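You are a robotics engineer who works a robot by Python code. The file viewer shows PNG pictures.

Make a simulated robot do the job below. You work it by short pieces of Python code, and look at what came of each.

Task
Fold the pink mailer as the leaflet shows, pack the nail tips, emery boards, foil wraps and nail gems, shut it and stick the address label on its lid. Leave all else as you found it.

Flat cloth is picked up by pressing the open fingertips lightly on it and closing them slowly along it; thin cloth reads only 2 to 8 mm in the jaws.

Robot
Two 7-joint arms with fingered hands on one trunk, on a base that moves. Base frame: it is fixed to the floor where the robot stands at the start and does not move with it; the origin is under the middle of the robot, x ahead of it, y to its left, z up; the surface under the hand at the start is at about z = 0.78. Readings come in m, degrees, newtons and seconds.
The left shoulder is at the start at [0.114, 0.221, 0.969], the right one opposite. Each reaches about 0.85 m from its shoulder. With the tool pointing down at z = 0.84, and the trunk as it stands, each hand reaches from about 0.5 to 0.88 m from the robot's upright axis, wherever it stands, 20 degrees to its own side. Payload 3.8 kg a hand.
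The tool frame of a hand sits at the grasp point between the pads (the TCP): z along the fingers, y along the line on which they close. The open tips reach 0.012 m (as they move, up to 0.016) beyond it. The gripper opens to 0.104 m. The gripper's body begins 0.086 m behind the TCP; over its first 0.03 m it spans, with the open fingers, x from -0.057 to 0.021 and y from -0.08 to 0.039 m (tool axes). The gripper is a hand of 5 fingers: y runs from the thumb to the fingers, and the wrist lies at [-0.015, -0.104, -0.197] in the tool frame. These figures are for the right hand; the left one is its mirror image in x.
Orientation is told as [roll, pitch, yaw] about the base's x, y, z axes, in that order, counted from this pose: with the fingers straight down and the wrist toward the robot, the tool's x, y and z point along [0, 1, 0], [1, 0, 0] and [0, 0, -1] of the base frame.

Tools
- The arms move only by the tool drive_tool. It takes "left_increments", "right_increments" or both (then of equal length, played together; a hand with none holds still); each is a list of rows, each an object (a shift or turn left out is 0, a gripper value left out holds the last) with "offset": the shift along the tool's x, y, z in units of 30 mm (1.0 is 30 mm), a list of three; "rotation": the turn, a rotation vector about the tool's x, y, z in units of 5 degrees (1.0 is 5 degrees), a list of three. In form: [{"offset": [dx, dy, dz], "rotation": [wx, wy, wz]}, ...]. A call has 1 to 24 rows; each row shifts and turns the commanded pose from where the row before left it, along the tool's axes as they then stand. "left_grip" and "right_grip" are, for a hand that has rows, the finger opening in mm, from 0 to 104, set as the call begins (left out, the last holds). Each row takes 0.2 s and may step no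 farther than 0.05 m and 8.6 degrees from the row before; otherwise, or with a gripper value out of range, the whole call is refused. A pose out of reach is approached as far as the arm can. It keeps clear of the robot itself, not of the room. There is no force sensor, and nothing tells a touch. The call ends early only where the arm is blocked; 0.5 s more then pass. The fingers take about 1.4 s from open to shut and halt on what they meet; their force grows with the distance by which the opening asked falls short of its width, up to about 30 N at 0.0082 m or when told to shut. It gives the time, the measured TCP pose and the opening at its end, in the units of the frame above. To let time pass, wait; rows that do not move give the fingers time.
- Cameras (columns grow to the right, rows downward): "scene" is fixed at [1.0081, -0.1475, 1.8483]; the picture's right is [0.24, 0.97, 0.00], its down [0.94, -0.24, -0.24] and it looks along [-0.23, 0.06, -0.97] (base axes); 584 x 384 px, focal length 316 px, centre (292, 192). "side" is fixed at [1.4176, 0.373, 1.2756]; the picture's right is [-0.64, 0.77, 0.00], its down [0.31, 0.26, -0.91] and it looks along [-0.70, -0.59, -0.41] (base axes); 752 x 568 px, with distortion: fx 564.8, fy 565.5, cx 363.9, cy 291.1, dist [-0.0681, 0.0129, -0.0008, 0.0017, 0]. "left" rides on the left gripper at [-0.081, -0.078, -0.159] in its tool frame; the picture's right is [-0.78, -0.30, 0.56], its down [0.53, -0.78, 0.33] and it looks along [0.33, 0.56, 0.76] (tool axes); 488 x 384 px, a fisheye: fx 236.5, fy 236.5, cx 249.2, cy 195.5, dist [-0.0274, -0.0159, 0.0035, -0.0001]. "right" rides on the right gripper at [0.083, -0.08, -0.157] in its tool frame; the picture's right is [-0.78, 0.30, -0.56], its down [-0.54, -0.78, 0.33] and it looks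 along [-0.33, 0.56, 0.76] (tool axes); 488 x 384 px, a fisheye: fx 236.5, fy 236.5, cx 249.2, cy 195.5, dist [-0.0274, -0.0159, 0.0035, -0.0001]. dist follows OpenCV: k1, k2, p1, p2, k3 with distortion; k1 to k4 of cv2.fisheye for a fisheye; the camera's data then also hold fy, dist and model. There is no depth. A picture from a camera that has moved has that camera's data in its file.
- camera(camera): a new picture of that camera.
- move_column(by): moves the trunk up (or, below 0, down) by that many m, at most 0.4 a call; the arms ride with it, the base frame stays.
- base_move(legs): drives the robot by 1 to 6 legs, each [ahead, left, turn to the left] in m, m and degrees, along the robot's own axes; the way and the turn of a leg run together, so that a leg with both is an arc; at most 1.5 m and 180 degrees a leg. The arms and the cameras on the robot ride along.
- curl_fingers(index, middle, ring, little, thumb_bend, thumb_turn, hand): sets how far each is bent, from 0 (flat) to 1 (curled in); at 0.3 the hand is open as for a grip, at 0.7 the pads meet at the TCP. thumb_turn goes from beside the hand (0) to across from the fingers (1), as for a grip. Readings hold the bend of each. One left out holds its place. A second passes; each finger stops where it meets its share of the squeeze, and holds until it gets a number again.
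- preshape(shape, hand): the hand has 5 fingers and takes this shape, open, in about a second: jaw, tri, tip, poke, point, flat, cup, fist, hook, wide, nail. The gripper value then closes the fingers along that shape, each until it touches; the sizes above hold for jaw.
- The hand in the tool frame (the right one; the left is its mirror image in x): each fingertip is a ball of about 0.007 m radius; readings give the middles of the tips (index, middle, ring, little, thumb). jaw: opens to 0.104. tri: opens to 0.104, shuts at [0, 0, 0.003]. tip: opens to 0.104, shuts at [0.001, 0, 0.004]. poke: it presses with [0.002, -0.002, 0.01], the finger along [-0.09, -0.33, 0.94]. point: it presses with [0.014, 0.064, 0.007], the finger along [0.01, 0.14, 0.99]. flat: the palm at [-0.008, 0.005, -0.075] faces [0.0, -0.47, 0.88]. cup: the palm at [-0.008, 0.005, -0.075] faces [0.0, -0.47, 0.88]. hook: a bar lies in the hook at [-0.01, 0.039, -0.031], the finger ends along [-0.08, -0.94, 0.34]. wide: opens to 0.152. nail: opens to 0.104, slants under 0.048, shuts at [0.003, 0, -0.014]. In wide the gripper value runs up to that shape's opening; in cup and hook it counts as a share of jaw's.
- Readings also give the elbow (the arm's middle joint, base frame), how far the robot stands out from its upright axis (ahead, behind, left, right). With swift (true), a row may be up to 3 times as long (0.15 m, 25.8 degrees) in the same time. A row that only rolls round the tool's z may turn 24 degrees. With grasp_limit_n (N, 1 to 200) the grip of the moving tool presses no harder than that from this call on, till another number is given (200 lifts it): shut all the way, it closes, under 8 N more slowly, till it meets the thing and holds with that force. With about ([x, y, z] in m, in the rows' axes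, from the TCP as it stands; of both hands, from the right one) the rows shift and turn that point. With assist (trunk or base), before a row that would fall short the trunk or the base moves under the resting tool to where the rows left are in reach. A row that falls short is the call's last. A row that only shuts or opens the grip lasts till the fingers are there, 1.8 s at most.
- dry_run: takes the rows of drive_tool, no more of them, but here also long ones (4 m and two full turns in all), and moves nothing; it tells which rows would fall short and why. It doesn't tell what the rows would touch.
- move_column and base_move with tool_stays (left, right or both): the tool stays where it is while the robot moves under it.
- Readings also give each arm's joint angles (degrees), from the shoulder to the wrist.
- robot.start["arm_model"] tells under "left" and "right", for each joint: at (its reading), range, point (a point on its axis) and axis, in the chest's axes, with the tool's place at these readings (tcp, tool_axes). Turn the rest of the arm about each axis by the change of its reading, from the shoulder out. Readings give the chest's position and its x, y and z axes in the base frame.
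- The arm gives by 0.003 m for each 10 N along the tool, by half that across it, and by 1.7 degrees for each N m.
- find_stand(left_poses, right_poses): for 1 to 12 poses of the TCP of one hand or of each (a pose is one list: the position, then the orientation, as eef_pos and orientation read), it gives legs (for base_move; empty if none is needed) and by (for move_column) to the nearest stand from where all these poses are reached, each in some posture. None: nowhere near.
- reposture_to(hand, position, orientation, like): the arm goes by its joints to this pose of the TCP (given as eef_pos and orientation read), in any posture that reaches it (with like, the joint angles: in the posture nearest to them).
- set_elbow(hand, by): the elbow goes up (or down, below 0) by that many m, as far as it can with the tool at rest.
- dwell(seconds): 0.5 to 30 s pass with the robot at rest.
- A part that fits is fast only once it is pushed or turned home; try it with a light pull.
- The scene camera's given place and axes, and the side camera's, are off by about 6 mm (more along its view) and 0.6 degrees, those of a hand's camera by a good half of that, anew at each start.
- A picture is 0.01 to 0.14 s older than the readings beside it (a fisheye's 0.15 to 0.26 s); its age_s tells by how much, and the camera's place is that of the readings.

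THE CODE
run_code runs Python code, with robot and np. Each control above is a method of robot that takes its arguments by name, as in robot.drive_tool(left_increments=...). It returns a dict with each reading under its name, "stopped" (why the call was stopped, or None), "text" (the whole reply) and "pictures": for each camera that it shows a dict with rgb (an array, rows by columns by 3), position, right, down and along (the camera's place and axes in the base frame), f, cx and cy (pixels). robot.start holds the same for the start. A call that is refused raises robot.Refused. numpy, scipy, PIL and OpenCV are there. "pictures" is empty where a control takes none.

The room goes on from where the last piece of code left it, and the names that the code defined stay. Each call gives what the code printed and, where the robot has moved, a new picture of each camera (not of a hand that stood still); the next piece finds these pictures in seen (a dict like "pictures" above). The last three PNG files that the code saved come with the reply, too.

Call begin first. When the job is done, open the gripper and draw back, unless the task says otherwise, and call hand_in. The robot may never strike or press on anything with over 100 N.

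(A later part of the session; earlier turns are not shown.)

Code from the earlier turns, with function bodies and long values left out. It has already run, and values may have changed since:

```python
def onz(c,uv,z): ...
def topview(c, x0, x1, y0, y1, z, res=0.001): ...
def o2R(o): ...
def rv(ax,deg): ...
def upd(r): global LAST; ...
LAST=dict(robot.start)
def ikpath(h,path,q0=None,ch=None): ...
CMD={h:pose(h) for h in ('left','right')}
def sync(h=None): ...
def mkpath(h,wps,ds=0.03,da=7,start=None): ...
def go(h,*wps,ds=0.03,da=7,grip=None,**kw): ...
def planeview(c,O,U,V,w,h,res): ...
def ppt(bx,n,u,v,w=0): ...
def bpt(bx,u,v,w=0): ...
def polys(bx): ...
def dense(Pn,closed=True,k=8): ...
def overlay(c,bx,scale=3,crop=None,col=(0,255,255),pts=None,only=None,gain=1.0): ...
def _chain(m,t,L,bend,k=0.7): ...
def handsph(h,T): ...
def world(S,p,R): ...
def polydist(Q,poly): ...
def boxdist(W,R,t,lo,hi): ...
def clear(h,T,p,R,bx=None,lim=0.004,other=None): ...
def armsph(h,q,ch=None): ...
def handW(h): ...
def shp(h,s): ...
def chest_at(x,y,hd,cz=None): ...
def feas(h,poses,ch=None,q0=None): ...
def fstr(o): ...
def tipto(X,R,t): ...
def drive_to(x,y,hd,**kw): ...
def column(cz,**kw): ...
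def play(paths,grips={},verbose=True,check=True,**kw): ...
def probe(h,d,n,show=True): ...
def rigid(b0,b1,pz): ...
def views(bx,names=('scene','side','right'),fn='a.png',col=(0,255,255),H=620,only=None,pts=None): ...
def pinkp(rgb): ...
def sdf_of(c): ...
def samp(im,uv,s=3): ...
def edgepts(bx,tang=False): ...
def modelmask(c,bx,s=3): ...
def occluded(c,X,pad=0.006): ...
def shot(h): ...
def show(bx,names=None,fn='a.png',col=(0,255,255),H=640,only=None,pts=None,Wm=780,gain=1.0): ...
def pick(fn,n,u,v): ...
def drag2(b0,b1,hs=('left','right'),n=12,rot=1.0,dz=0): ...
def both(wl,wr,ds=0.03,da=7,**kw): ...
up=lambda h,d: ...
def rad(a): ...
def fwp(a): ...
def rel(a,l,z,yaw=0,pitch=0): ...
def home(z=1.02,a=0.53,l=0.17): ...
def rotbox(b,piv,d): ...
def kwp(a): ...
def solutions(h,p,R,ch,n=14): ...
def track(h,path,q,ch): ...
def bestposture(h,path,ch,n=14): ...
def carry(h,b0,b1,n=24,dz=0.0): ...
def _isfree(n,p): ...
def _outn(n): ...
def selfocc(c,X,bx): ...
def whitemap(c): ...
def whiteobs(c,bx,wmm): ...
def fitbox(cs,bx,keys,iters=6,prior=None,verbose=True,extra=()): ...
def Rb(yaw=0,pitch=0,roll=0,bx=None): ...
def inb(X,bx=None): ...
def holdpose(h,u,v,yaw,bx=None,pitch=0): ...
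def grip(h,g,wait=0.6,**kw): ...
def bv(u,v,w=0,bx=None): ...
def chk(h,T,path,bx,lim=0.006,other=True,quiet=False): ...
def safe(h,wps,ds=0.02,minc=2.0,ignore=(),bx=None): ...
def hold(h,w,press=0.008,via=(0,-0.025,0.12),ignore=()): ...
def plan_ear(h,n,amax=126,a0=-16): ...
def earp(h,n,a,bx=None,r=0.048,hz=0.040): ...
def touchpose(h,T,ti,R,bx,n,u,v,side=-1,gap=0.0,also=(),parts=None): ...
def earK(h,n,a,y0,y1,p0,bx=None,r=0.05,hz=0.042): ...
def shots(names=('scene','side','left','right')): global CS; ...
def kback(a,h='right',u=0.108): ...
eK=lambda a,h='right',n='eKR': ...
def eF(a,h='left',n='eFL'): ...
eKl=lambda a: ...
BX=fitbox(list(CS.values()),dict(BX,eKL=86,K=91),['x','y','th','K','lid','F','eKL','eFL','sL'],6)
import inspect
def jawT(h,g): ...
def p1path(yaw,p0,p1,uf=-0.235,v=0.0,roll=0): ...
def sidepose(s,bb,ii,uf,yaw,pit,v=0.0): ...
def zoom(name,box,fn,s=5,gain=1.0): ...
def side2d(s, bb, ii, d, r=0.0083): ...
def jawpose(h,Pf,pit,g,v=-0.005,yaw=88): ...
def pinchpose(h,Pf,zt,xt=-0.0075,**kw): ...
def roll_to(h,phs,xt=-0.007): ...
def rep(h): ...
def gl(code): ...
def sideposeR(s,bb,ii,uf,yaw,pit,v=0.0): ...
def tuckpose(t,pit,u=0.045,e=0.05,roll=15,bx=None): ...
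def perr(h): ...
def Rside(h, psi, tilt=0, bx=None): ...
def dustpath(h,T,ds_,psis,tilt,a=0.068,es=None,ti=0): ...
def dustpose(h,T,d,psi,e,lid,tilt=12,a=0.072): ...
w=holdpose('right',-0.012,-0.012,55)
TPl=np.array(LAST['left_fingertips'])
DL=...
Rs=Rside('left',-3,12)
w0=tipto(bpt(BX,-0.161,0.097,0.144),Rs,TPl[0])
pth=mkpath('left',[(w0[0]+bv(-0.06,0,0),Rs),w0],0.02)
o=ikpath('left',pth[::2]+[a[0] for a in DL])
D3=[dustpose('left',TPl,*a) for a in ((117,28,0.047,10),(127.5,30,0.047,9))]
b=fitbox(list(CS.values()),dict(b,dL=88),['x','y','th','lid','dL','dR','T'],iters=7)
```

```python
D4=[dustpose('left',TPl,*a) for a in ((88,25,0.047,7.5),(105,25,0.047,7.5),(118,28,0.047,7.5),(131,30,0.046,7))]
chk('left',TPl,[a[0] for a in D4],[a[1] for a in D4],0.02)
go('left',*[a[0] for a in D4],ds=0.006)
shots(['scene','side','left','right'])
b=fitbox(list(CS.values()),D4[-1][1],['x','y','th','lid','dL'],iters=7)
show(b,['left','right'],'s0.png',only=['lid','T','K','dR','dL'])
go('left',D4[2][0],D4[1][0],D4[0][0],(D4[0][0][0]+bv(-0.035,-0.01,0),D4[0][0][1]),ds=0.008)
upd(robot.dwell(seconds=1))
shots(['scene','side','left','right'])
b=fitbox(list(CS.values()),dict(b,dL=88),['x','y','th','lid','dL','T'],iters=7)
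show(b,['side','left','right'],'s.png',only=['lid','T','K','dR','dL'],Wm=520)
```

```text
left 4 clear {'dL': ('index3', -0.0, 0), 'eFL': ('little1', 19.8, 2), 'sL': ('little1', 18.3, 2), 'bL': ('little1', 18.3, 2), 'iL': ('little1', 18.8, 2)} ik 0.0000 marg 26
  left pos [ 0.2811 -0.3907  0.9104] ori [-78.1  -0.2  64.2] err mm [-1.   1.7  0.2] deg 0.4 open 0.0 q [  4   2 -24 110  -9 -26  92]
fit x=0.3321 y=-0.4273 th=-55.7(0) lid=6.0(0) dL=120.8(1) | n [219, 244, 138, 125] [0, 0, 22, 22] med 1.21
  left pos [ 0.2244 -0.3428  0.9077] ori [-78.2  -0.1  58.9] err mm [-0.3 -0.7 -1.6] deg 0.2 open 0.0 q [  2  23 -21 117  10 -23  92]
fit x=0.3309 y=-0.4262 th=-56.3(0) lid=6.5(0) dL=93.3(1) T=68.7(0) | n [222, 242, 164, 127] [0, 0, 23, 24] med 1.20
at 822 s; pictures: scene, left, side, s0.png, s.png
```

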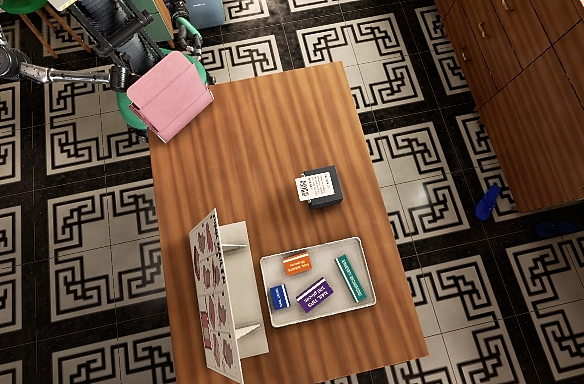

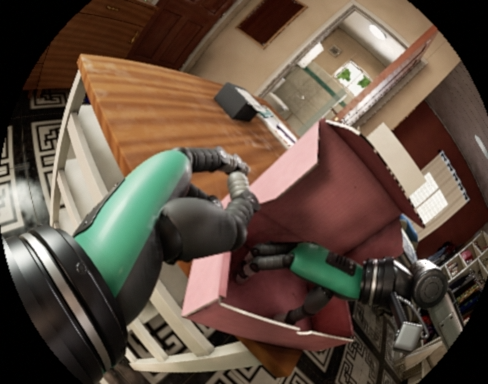

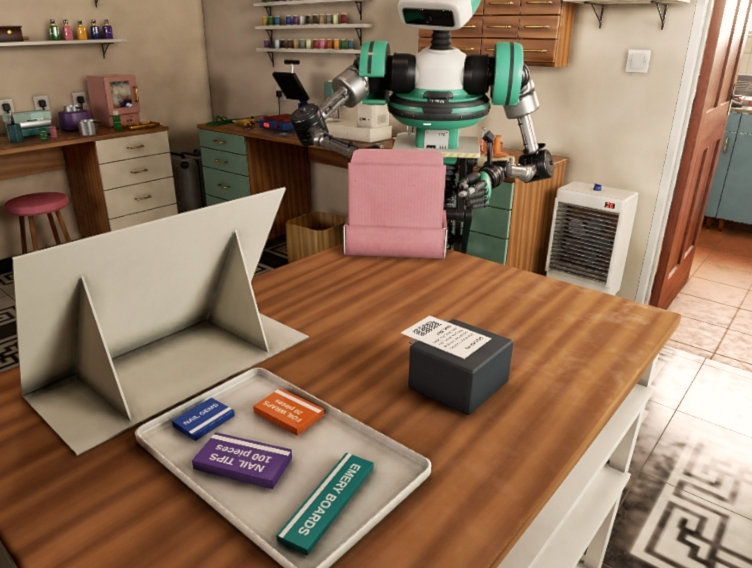

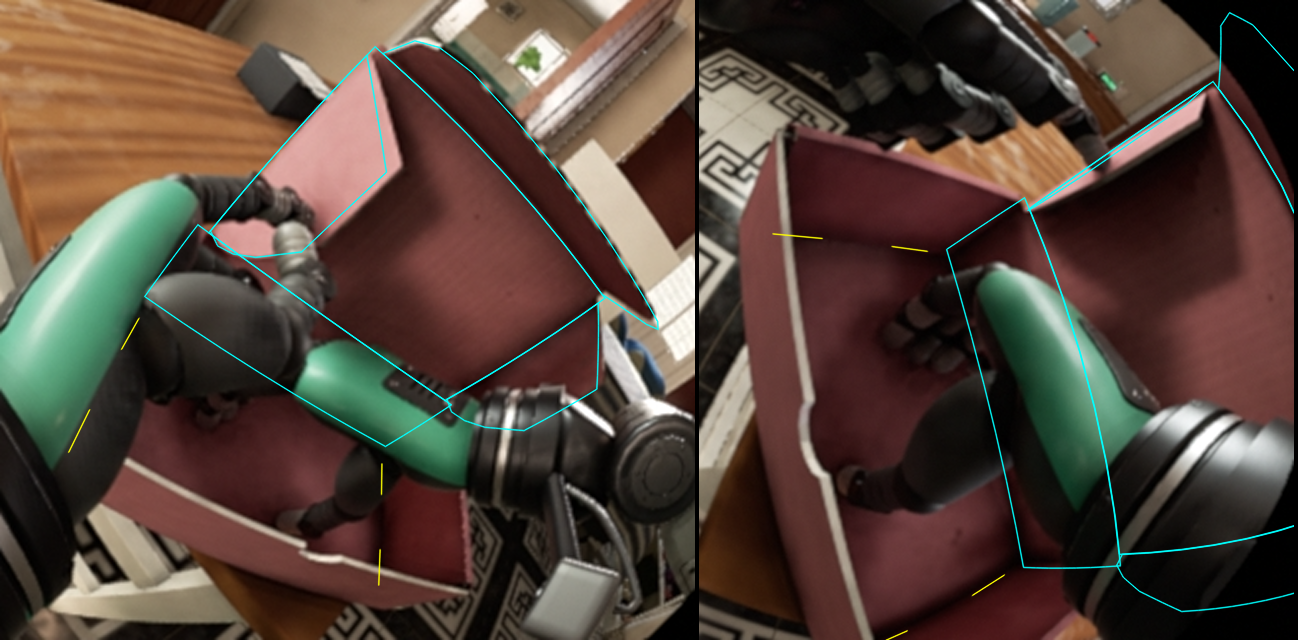

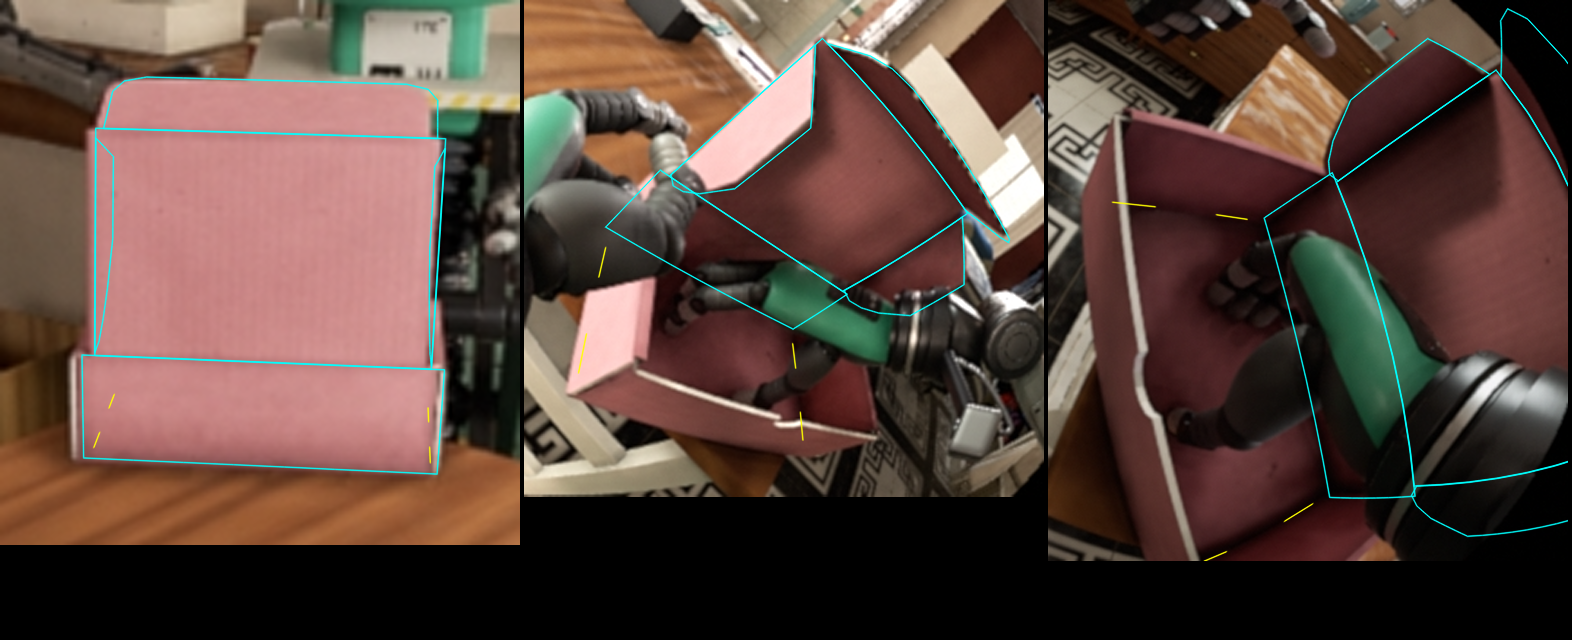

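```python
BX.update(x=0.3315,y=-0.4268,th=-56.2,lid=6.5,dL=93,dR=90,T=68)
wps=[(CMD['left'][0]+bv(-0.04,0,0.02),Rside('left',25,45)),(bpt(BX,-0.26,-0.05,0.17),Rb(-20,-15,-10))]
pth=mkpath('left',wps,0.025); chk('left',TPl,pth,BX,0.03)
o=ikpath('left',pth[::2]); print([np.round(np.degrees(q)).astype(int).tolist() for q,_,_ in o])
play({'left':pth})
upd(robot.preshape(shape='jaw',hand='left'))
go('right',up('right',0.02),ds=0.006)
Rr0=CMD['right'][1]
safe('right',[(CMD['right'][0]+bv(0,-0.005,0.075),Rr0),(CMD['right'][0]+bv(0,-0.06,0.095),Rr0),(bpt(BX,-0.012,-0.079,0.11),Rb(0,-5))],ds=0.02)
grip('right',36,wait=0.6)
shots(['scene','side','left','right'])
b=fitbox(list(CS.values()),BX,['x','y','th','F','K','lid','dL','dR','T'],iters=7)
show(b,['left','right'],'s.png',only=['lid','T','K','dR','dL','F'])
```

```text
left 13 clear {} ik 0.0000 marg 18
[[4, 25, -20, 120, 12, -32, 90], [11, 28, -21, 125, 14, -51, 86], [19, 31, -24, 126, 16, -68, 83], [22, 40, -23, 126, 26, -64, 72], [25, 48, -24, 126, 35, -60, 59], [28, 56, -25, 125, 45, -56, 46], [31, 62, -26, 124, 54, -53, 31]]
  left pos [ 0.1453 -0.2388  0.9494] ori [-10.1 -15.1  13.7] err mm [-0.  -0.2 -1.6] deg 0.2 open 0.0 q [ 31  61 -26 124  54 -54  30]
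  right pos [ 0.3144 -0.425   0.8047] ori [ 0.2 -0.6 88.9] err mm [-0.4 -0.8  0.3] deg 0.3 open 0.0663 q [ 63  37 -70  85  74 -50 -17]
right 15 clear {} ik 0.0000 marg 24
  right pos [ 0.2579 -0.4612  0.8925] ori [ 0.2 -4.9 33.8] err mm [-1.3 -0.4  1.5] deg 0.2 open 0.0663 q [ 62  40 -69 121  26 -85  69]
right opening 0.0363 [[0.006, 0.0251, 0.0039], [-0.011, 0.0259, 0.0038], [-0.0267, 0.0261, -0.0003], [-0.0418, 0.0272, -0.0118], [0.0003, -0.0254, 0.0039]]
fit x=0.3329 y=-0.4260 th=-56.0(0) F=86.5(0) K=88.0(1) lid=4.7(1) dL=94.0(0) dR=75.3(1) T=68.3(1) | n [209, 231, 219, 183] [0, 0, 20, 14] med 1.03
at 833 s; pictures: scene, right, left, side, s.png
```

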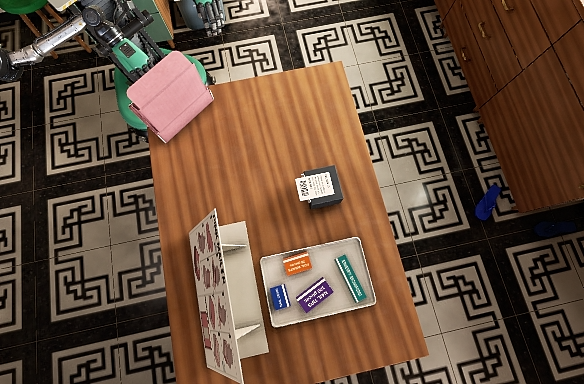

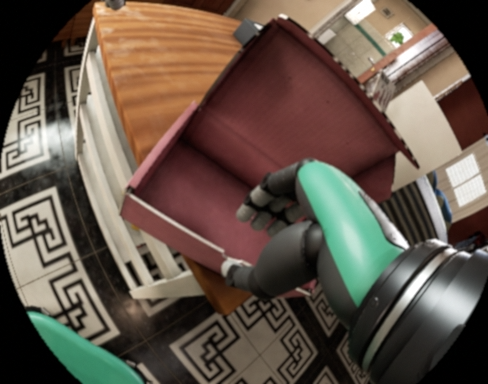

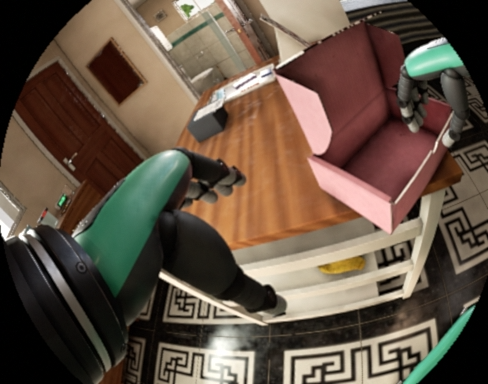

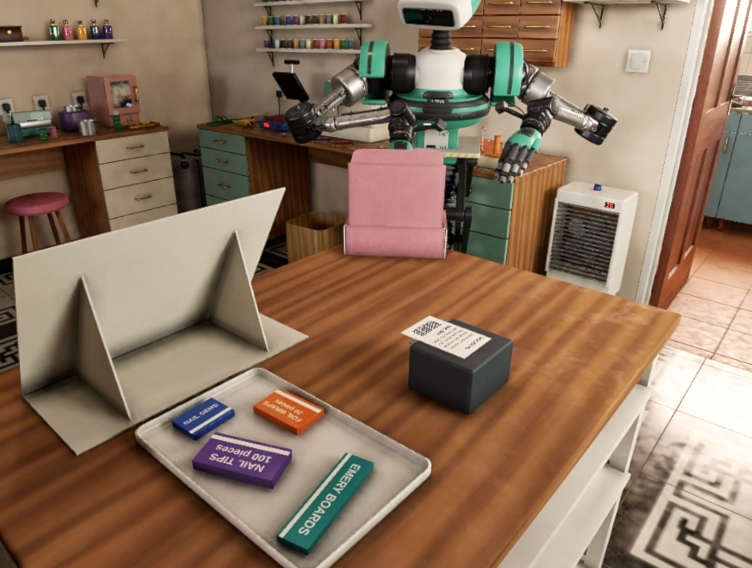

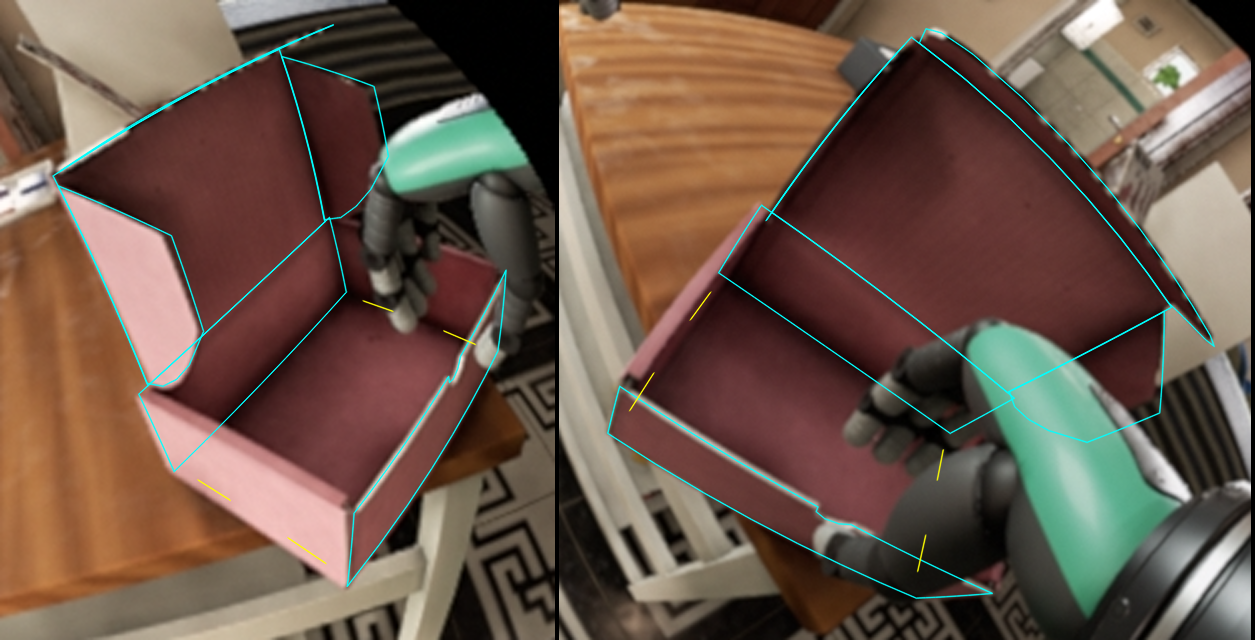

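```python
BX.update({k:b[k] for k in ('x','y','th','F','K','lid','dL','T')}); BX['dR']=78
safe('right',[(bpt(BX,-0.014,-0.079,0.046),Rb(0,-5))],ds=0.015)
grip('right',0,wait=0.6)
go('right',up('right',0.003),ds=0.003)
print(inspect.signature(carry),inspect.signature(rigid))
b0=dict(BX); b1=dict(BX); d=bv(-0.02,0.06); b1['x']+=d[0]; b1['y']+=d[1]; b1['th']-=6
pth=carry('right',b0,b1,8); print(type(pth),len(pth) if pth is not None else None)
```

```text
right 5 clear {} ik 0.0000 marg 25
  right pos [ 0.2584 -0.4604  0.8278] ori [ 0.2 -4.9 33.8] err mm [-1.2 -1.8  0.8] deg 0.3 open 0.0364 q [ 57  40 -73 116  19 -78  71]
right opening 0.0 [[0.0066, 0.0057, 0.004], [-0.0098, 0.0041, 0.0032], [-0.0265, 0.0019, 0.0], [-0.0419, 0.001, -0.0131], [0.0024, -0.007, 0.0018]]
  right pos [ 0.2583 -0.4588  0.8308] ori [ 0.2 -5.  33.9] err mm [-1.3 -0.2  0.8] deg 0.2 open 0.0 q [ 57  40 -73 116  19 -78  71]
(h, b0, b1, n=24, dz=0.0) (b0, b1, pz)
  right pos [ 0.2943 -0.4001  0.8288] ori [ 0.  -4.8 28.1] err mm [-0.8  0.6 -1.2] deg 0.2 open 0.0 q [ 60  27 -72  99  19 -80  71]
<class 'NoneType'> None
at 840 s; pictures: scene, right, side
```

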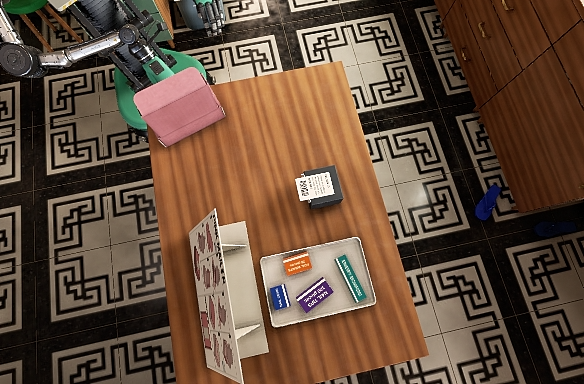

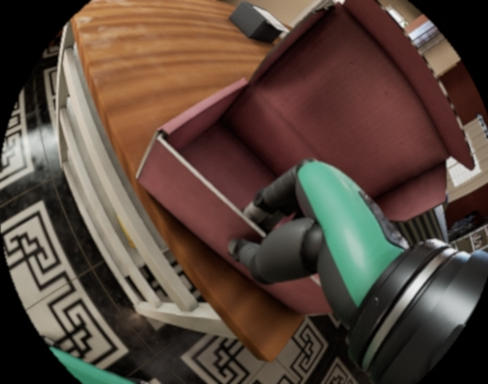

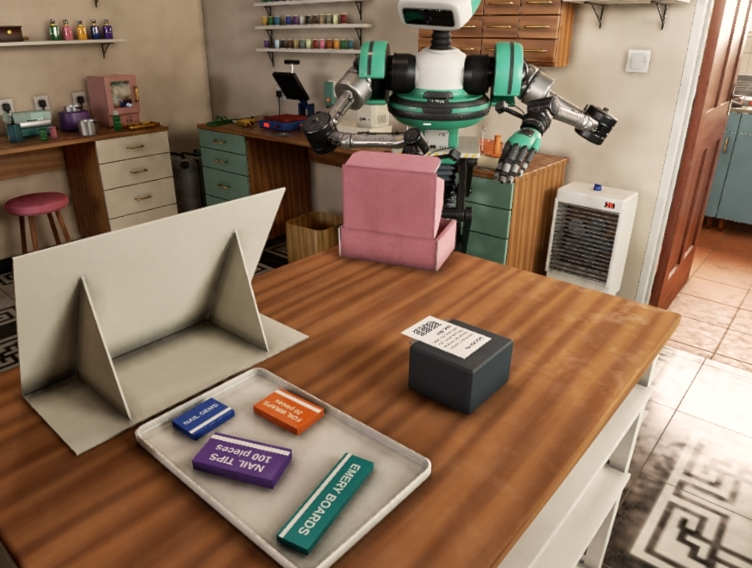

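```python
shots(['scene','side','left','right'])
b=fitbox(list(CS.values()),dict(b1,th=-75,x=b1['x']+0.01,y=b1['y']-0.02),['x','y','th'],iters=8,span=35)
b=fitbox(list(CS.values()),b,['x','y','th','z','rx','ry','lid','dR','dL'],iters=6)
show(b,['scene','side','right'],'s.png',only=['lid','T','K','dR','dL','F','base'],Wm=520)
x_,y_,hd=LAST['robot x, y, heading']; relb=rv([0,0,1],-hd)@[b['x']-x_,b['y']-y_,0]; print(relb,b['th']-hd)
```

```text
fit x=0.3754 y=-0.3899 th=-72.7(0) | n [224, 219, 185, 155] [0, 0, 16, 12] med 0.81
fit x=0.3710 y=-0.3908 th=-72.7(0) z=0.7809 rx=-1.7(0) ry=0.5(0) lid=3.9(0) dR=86.1(1) dL=91.2(1) | n [210, 217, 183, 164] [0, 0, 16, 12] med 0.90
[ 0.6223 -0.0672  0.    ] -104.53871345948978
at 841 s; pictures: scene, side, s.png
```

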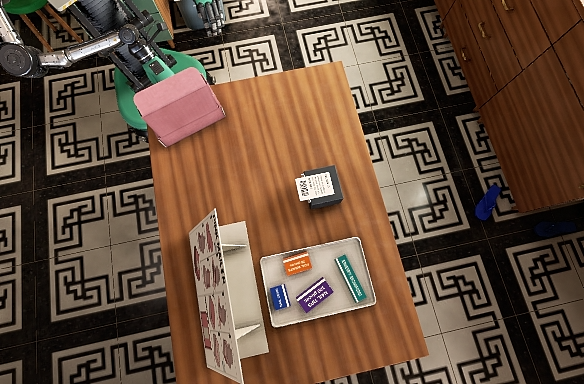

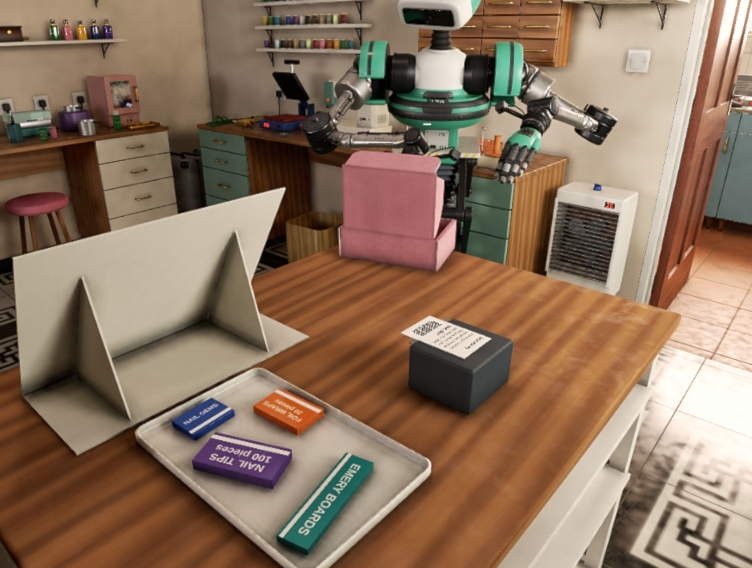

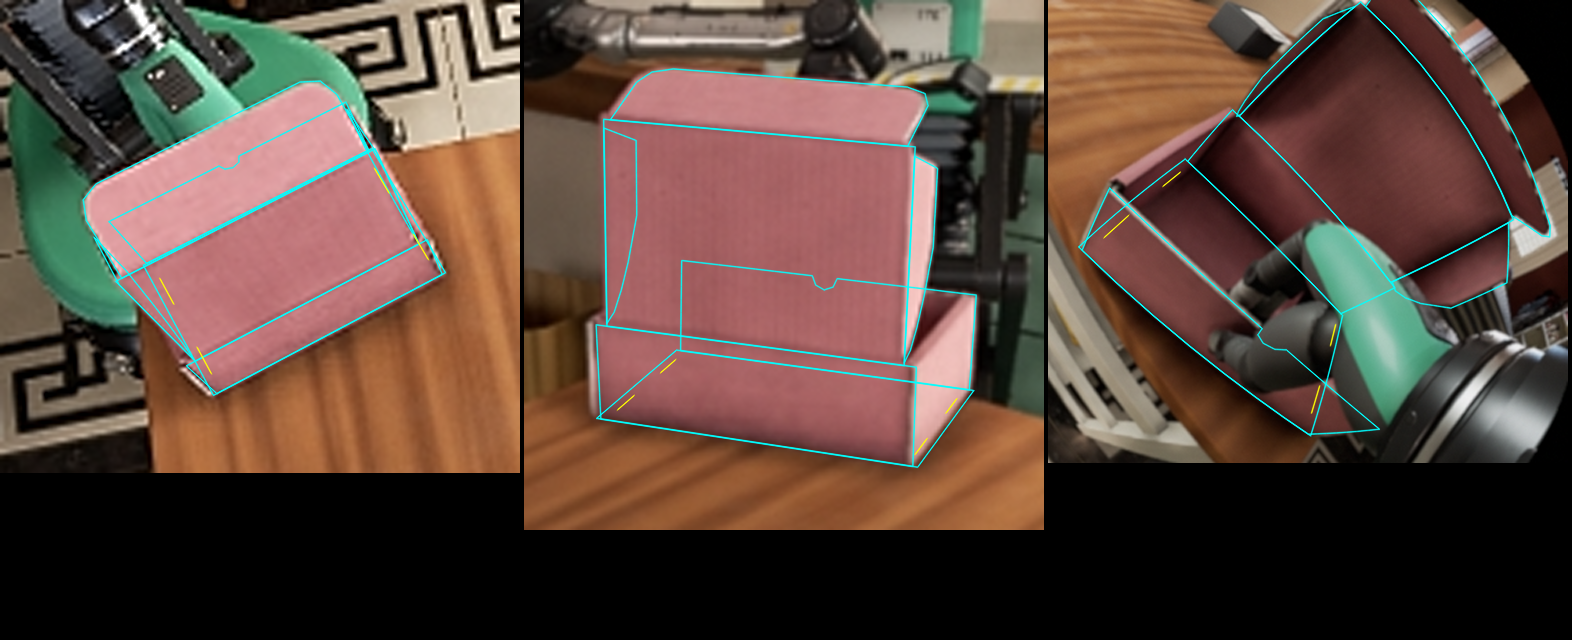

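```python
drive_to(-0.165,-0.45,24); sync()
shots(['scene'])
drive_to(-0.16,-0.09,14.5); sync()
x_,y_,hd=LAST['robot x, y, heading']; d=rv([0,0,1],hd)@relb
b2=dict(BX,x=x_+d[0],y=y_+d[1],th=hd-104.5,dR=85,lid=4)
shots(['scene','side','left','right'])
b=fitbox(list(CS.values()),b2,['x','y','th'],iters=8,span=30)
b=fitbox(list(CS.values()),b,['x','y','th','rx','lid','dR','dL','T'],iters=6)
show(b,['scene','side','left','right'],'s.png',only=['lid','T','K','dR','dL','F','base'],Wm=400)
```

```text
base [-0.1653, -0.4482, 23.8] None
base [-0.1579, -0.0878, 14.1] None
fit x=0.4621 y=-0.0007 th=-88.6(0) | n [214, 193, 185, 155] [0, 0, 18, 11] med 0.95
fit x=0.4614 y=-0.0026 th=-88.7(0) rx=-0.9(0) lid=3.9(0) dR=86.2(1) dL=89.3(0) T=69.3(1) | n [215, 184, 183, 158] [0, 0, 17, 13] med 0.86
at 847 s; pictures: scene, right, left, side, s.png
```

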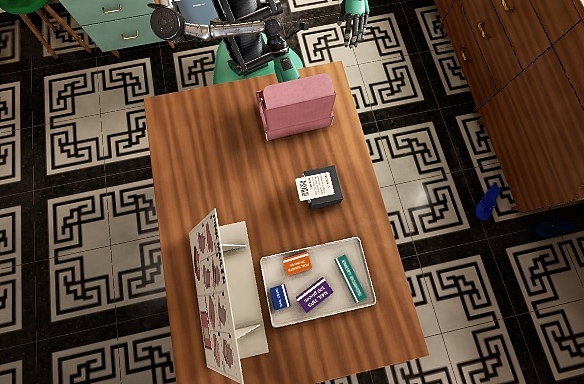

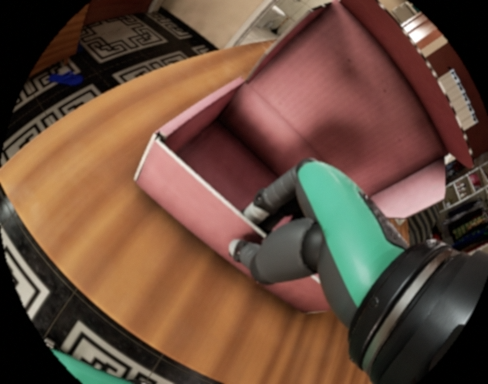

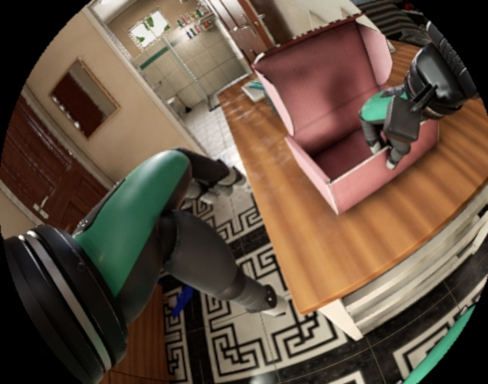

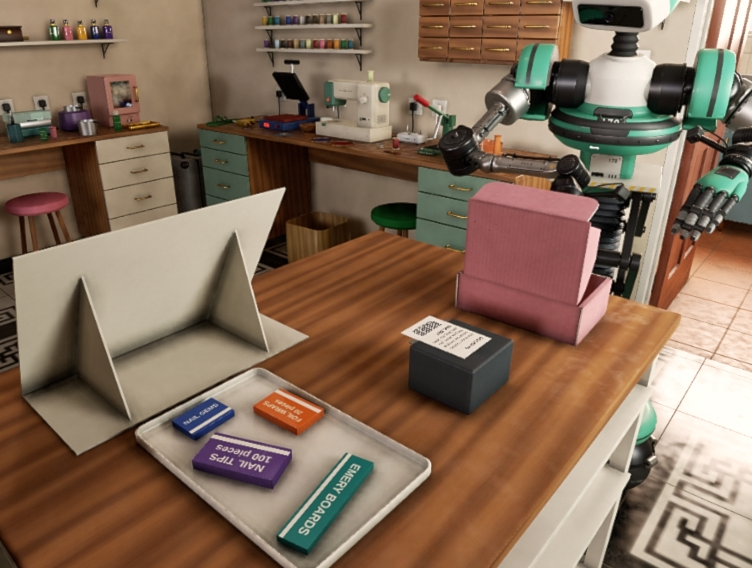

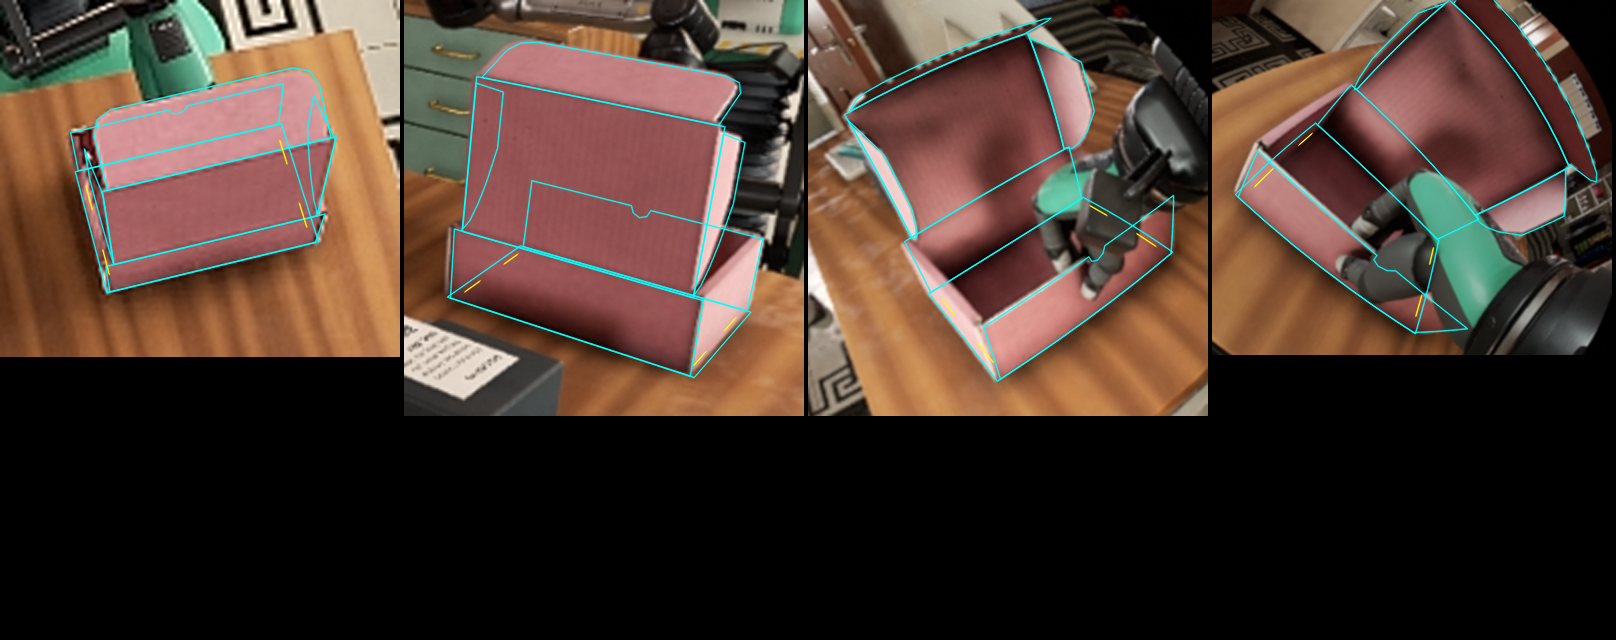

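```python
BX.update(x=0.4614,y=-0.002,th=-88.7,lid=4,dR=86,dL=90,T=69,rx=0)
go('right',up('right',-0.002),ds=0.003)
grip('right',10,wait=0.5); grip('right',45,wait=0.6)
go('right',up('right',0.065),(CMD['right'][0]+bv(0.02,-0.03,0.10),None),ds=0.015)
for uv in ((652,305),(690,255),(752,235),(548,275),(752,470),(752,330)):
    print(uv,np.round(onz(CS['side'],*uv,0.0) if False else onz(CS['side'],uv,0.0),2))
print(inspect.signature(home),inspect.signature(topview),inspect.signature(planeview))
shots(['scene','side','left','right'])
b=fitbox(list(CS.values()),BX,['x','y','th','F','K','lid','dR','dL','T'],iters=6)
show(b,['left','right'],'s.png',only=['lid','T','K','dR','dL','F','base'])
```

```text
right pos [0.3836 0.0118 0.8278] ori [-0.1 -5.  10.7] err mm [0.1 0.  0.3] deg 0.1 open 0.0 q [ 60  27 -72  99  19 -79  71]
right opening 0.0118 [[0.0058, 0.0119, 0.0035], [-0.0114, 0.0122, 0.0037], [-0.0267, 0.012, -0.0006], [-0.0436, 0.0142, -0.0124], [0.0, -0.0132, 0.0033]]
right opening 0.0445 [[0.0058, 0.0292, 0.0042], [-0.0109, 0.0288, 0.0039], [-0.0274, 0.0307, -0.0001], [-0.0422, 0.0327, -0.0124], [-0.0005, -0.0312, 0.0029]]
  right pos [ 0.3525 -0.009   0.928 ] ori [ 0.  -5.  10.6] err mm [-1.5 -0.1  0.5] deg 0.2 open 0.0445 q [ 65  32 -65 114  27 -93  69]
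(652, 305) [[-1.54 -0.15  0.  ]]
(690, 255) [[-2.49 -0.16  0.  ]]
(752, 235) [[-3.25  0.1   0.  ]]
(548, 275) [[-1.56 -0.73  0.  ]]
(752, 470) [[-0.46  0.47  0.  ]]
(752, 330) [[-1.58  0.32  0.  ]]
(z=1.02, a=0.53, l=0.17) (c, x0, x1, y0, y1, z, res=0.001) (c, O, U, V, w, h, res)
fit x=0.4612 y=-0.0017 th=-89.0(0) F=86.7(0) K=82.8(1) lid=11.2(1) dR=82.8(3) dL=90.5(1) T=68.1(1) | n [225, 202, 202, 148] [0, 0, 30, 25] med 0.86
at 854 s; pictures: scene, right, side, s.png
```

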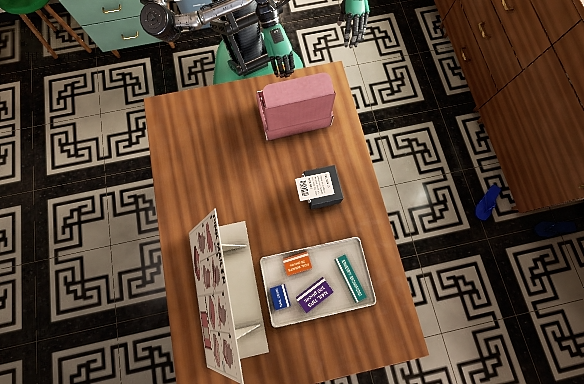

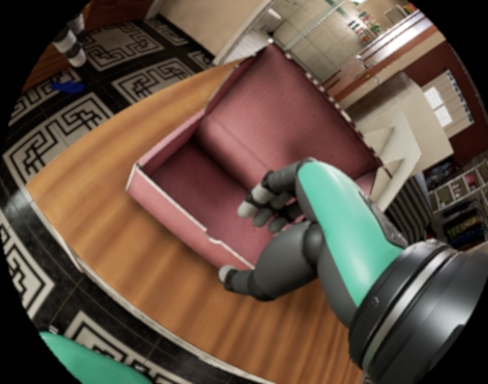

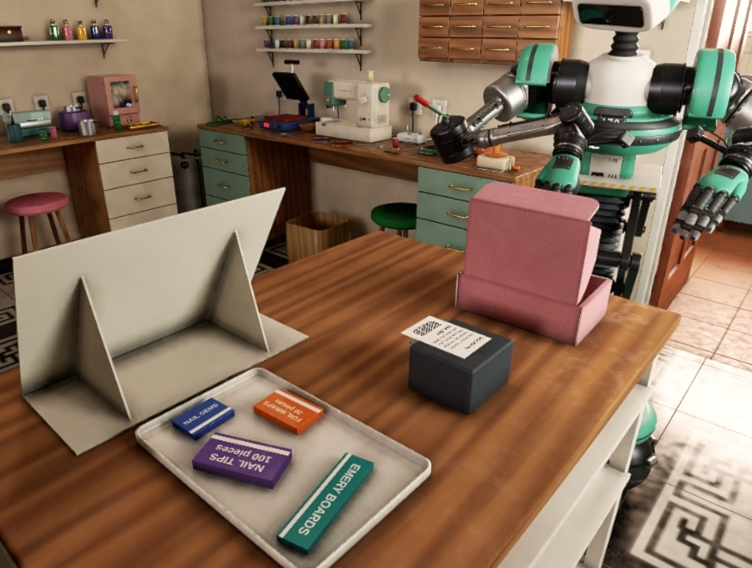

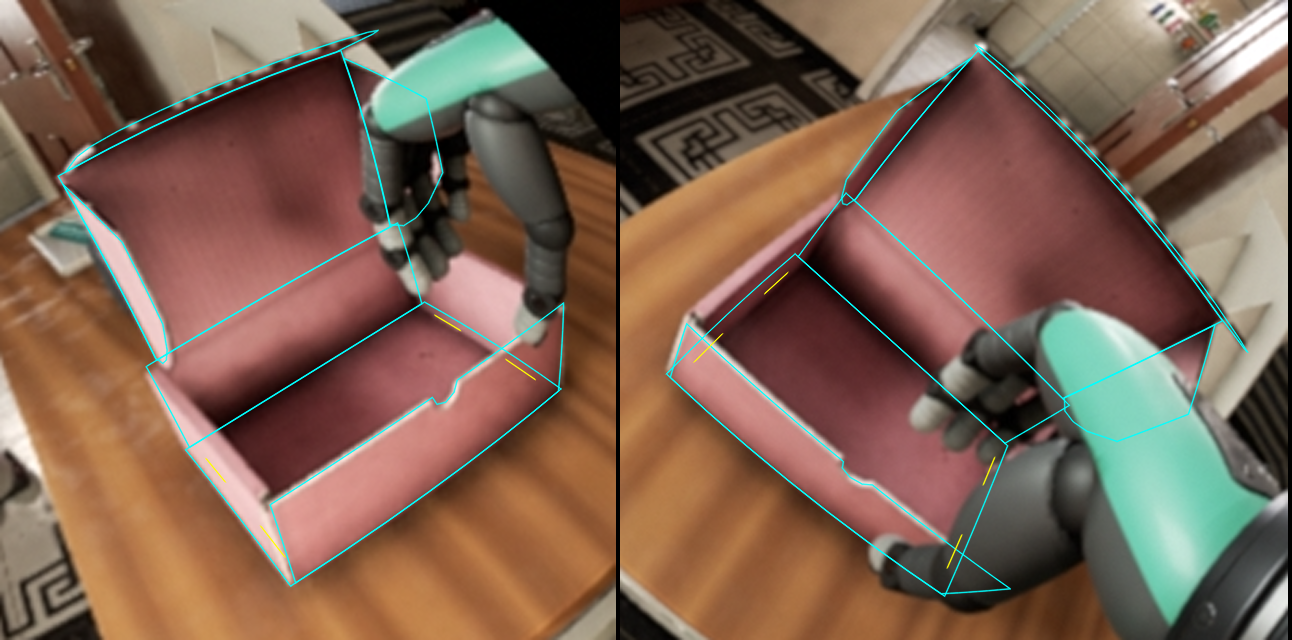

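```python
BX.update(x=0.4612,y=-0.0017,th=-88.9,K=86,lid=7,F=86.8,dR=84,dL=90,T=68)
import io,contextlib
def relp(a,l,z):
    x_,y_,hd=LAST['robot x, y, heading']; d=rv([0,0,1],hd)@[a,l,0]; return np.array([x_+d[0],y_+d[1],z])
def relR(yaw=0,pit=0,roll=0): return o2R([roll,pit,LAST['robot x, y, heading'][2]+yaw])
safe('right',[(relp(0.52,-0.05,1.02),relR(10,-10)),(relp(0.55,-0.17,1.10),relR(15,-20))],ds=0.03)
safe('left',[(relp(0.55,0.17,1.10),relR(-15,-20))],ds=0.03)
drive_to(-0.16,0.42,0); drive_to(0.10,0.70,-45); drive_to(0.62,0.64,-90); sync()
print(LAST['robot x, y, heading'],LAST['chest position'])
```

```text
right 9 clear {} ik 0.0000 marg 22
  right pos [ 0.4176 -0.1204  1.1004] ori [  0.3 -20.1  29.2] err mm [ 0.6 -1.6  0.4] deg 0.4 open 0.0445 q [ 69  57 -42 120  53 -72  38]
left 6 clear {} ik 0.0000 marg 20
  left pos [0.3331 0.2109 1.1011] ori [  0.  -19.8  -1.1] err mm [-1.1 -0.1  1.1] deg 0.3 open 0.0985 q [ 59  49 -30 120  48 -79  32]
base [-0.1632, 0.4153, 0.3] None
base [0.103, 0.6986, -44.4] None
base [0.6149, 0.6373, -90.2] None
[0.6149, 0.6373, -90.2] [0.6169, 0.6324, 1.1681]
at 874 s; pictures: scene, right, left, side
```

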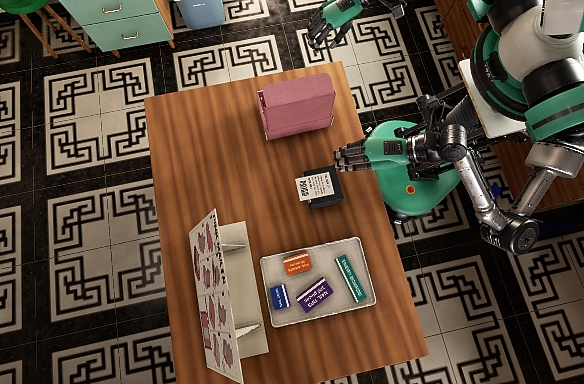

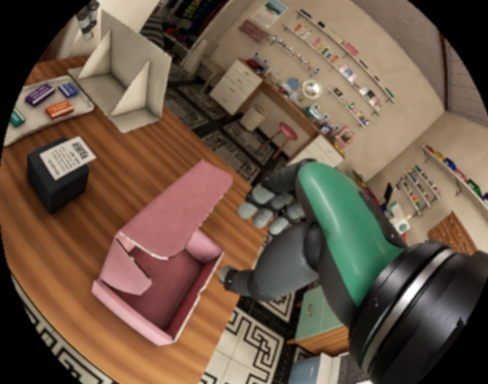

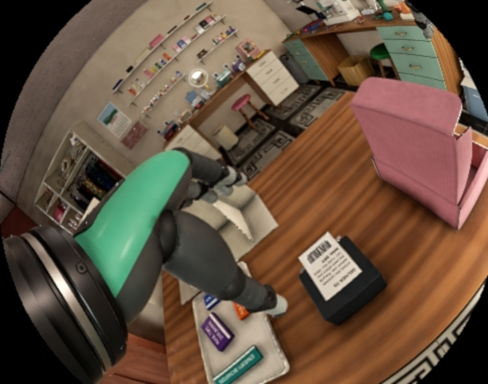

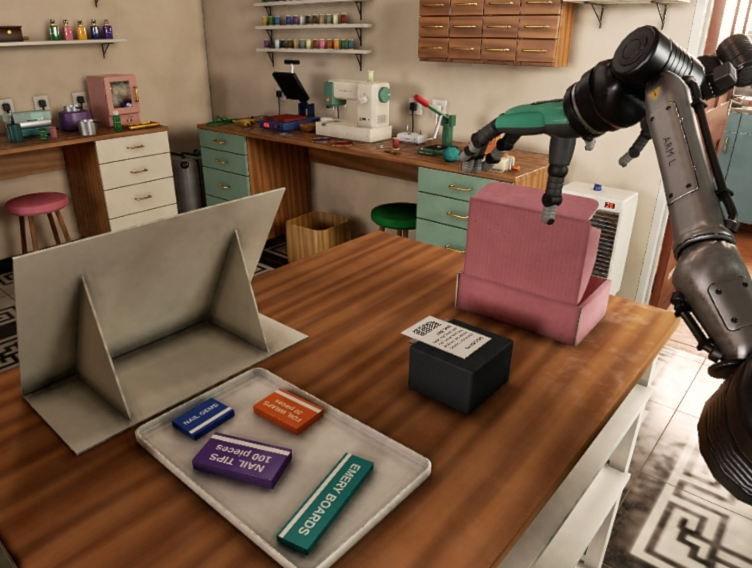

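```python
shots(['scene','side','left','right'])
FIX={k:CS[k] for k in ('scene','side')}
zoom('side',(150,370,400,568),'a.png',5)
zoom('scene',(250,225,390,335),'b.png',9)
```

```text
at 874 s; pictures: scene, side, a.png, b.png
```

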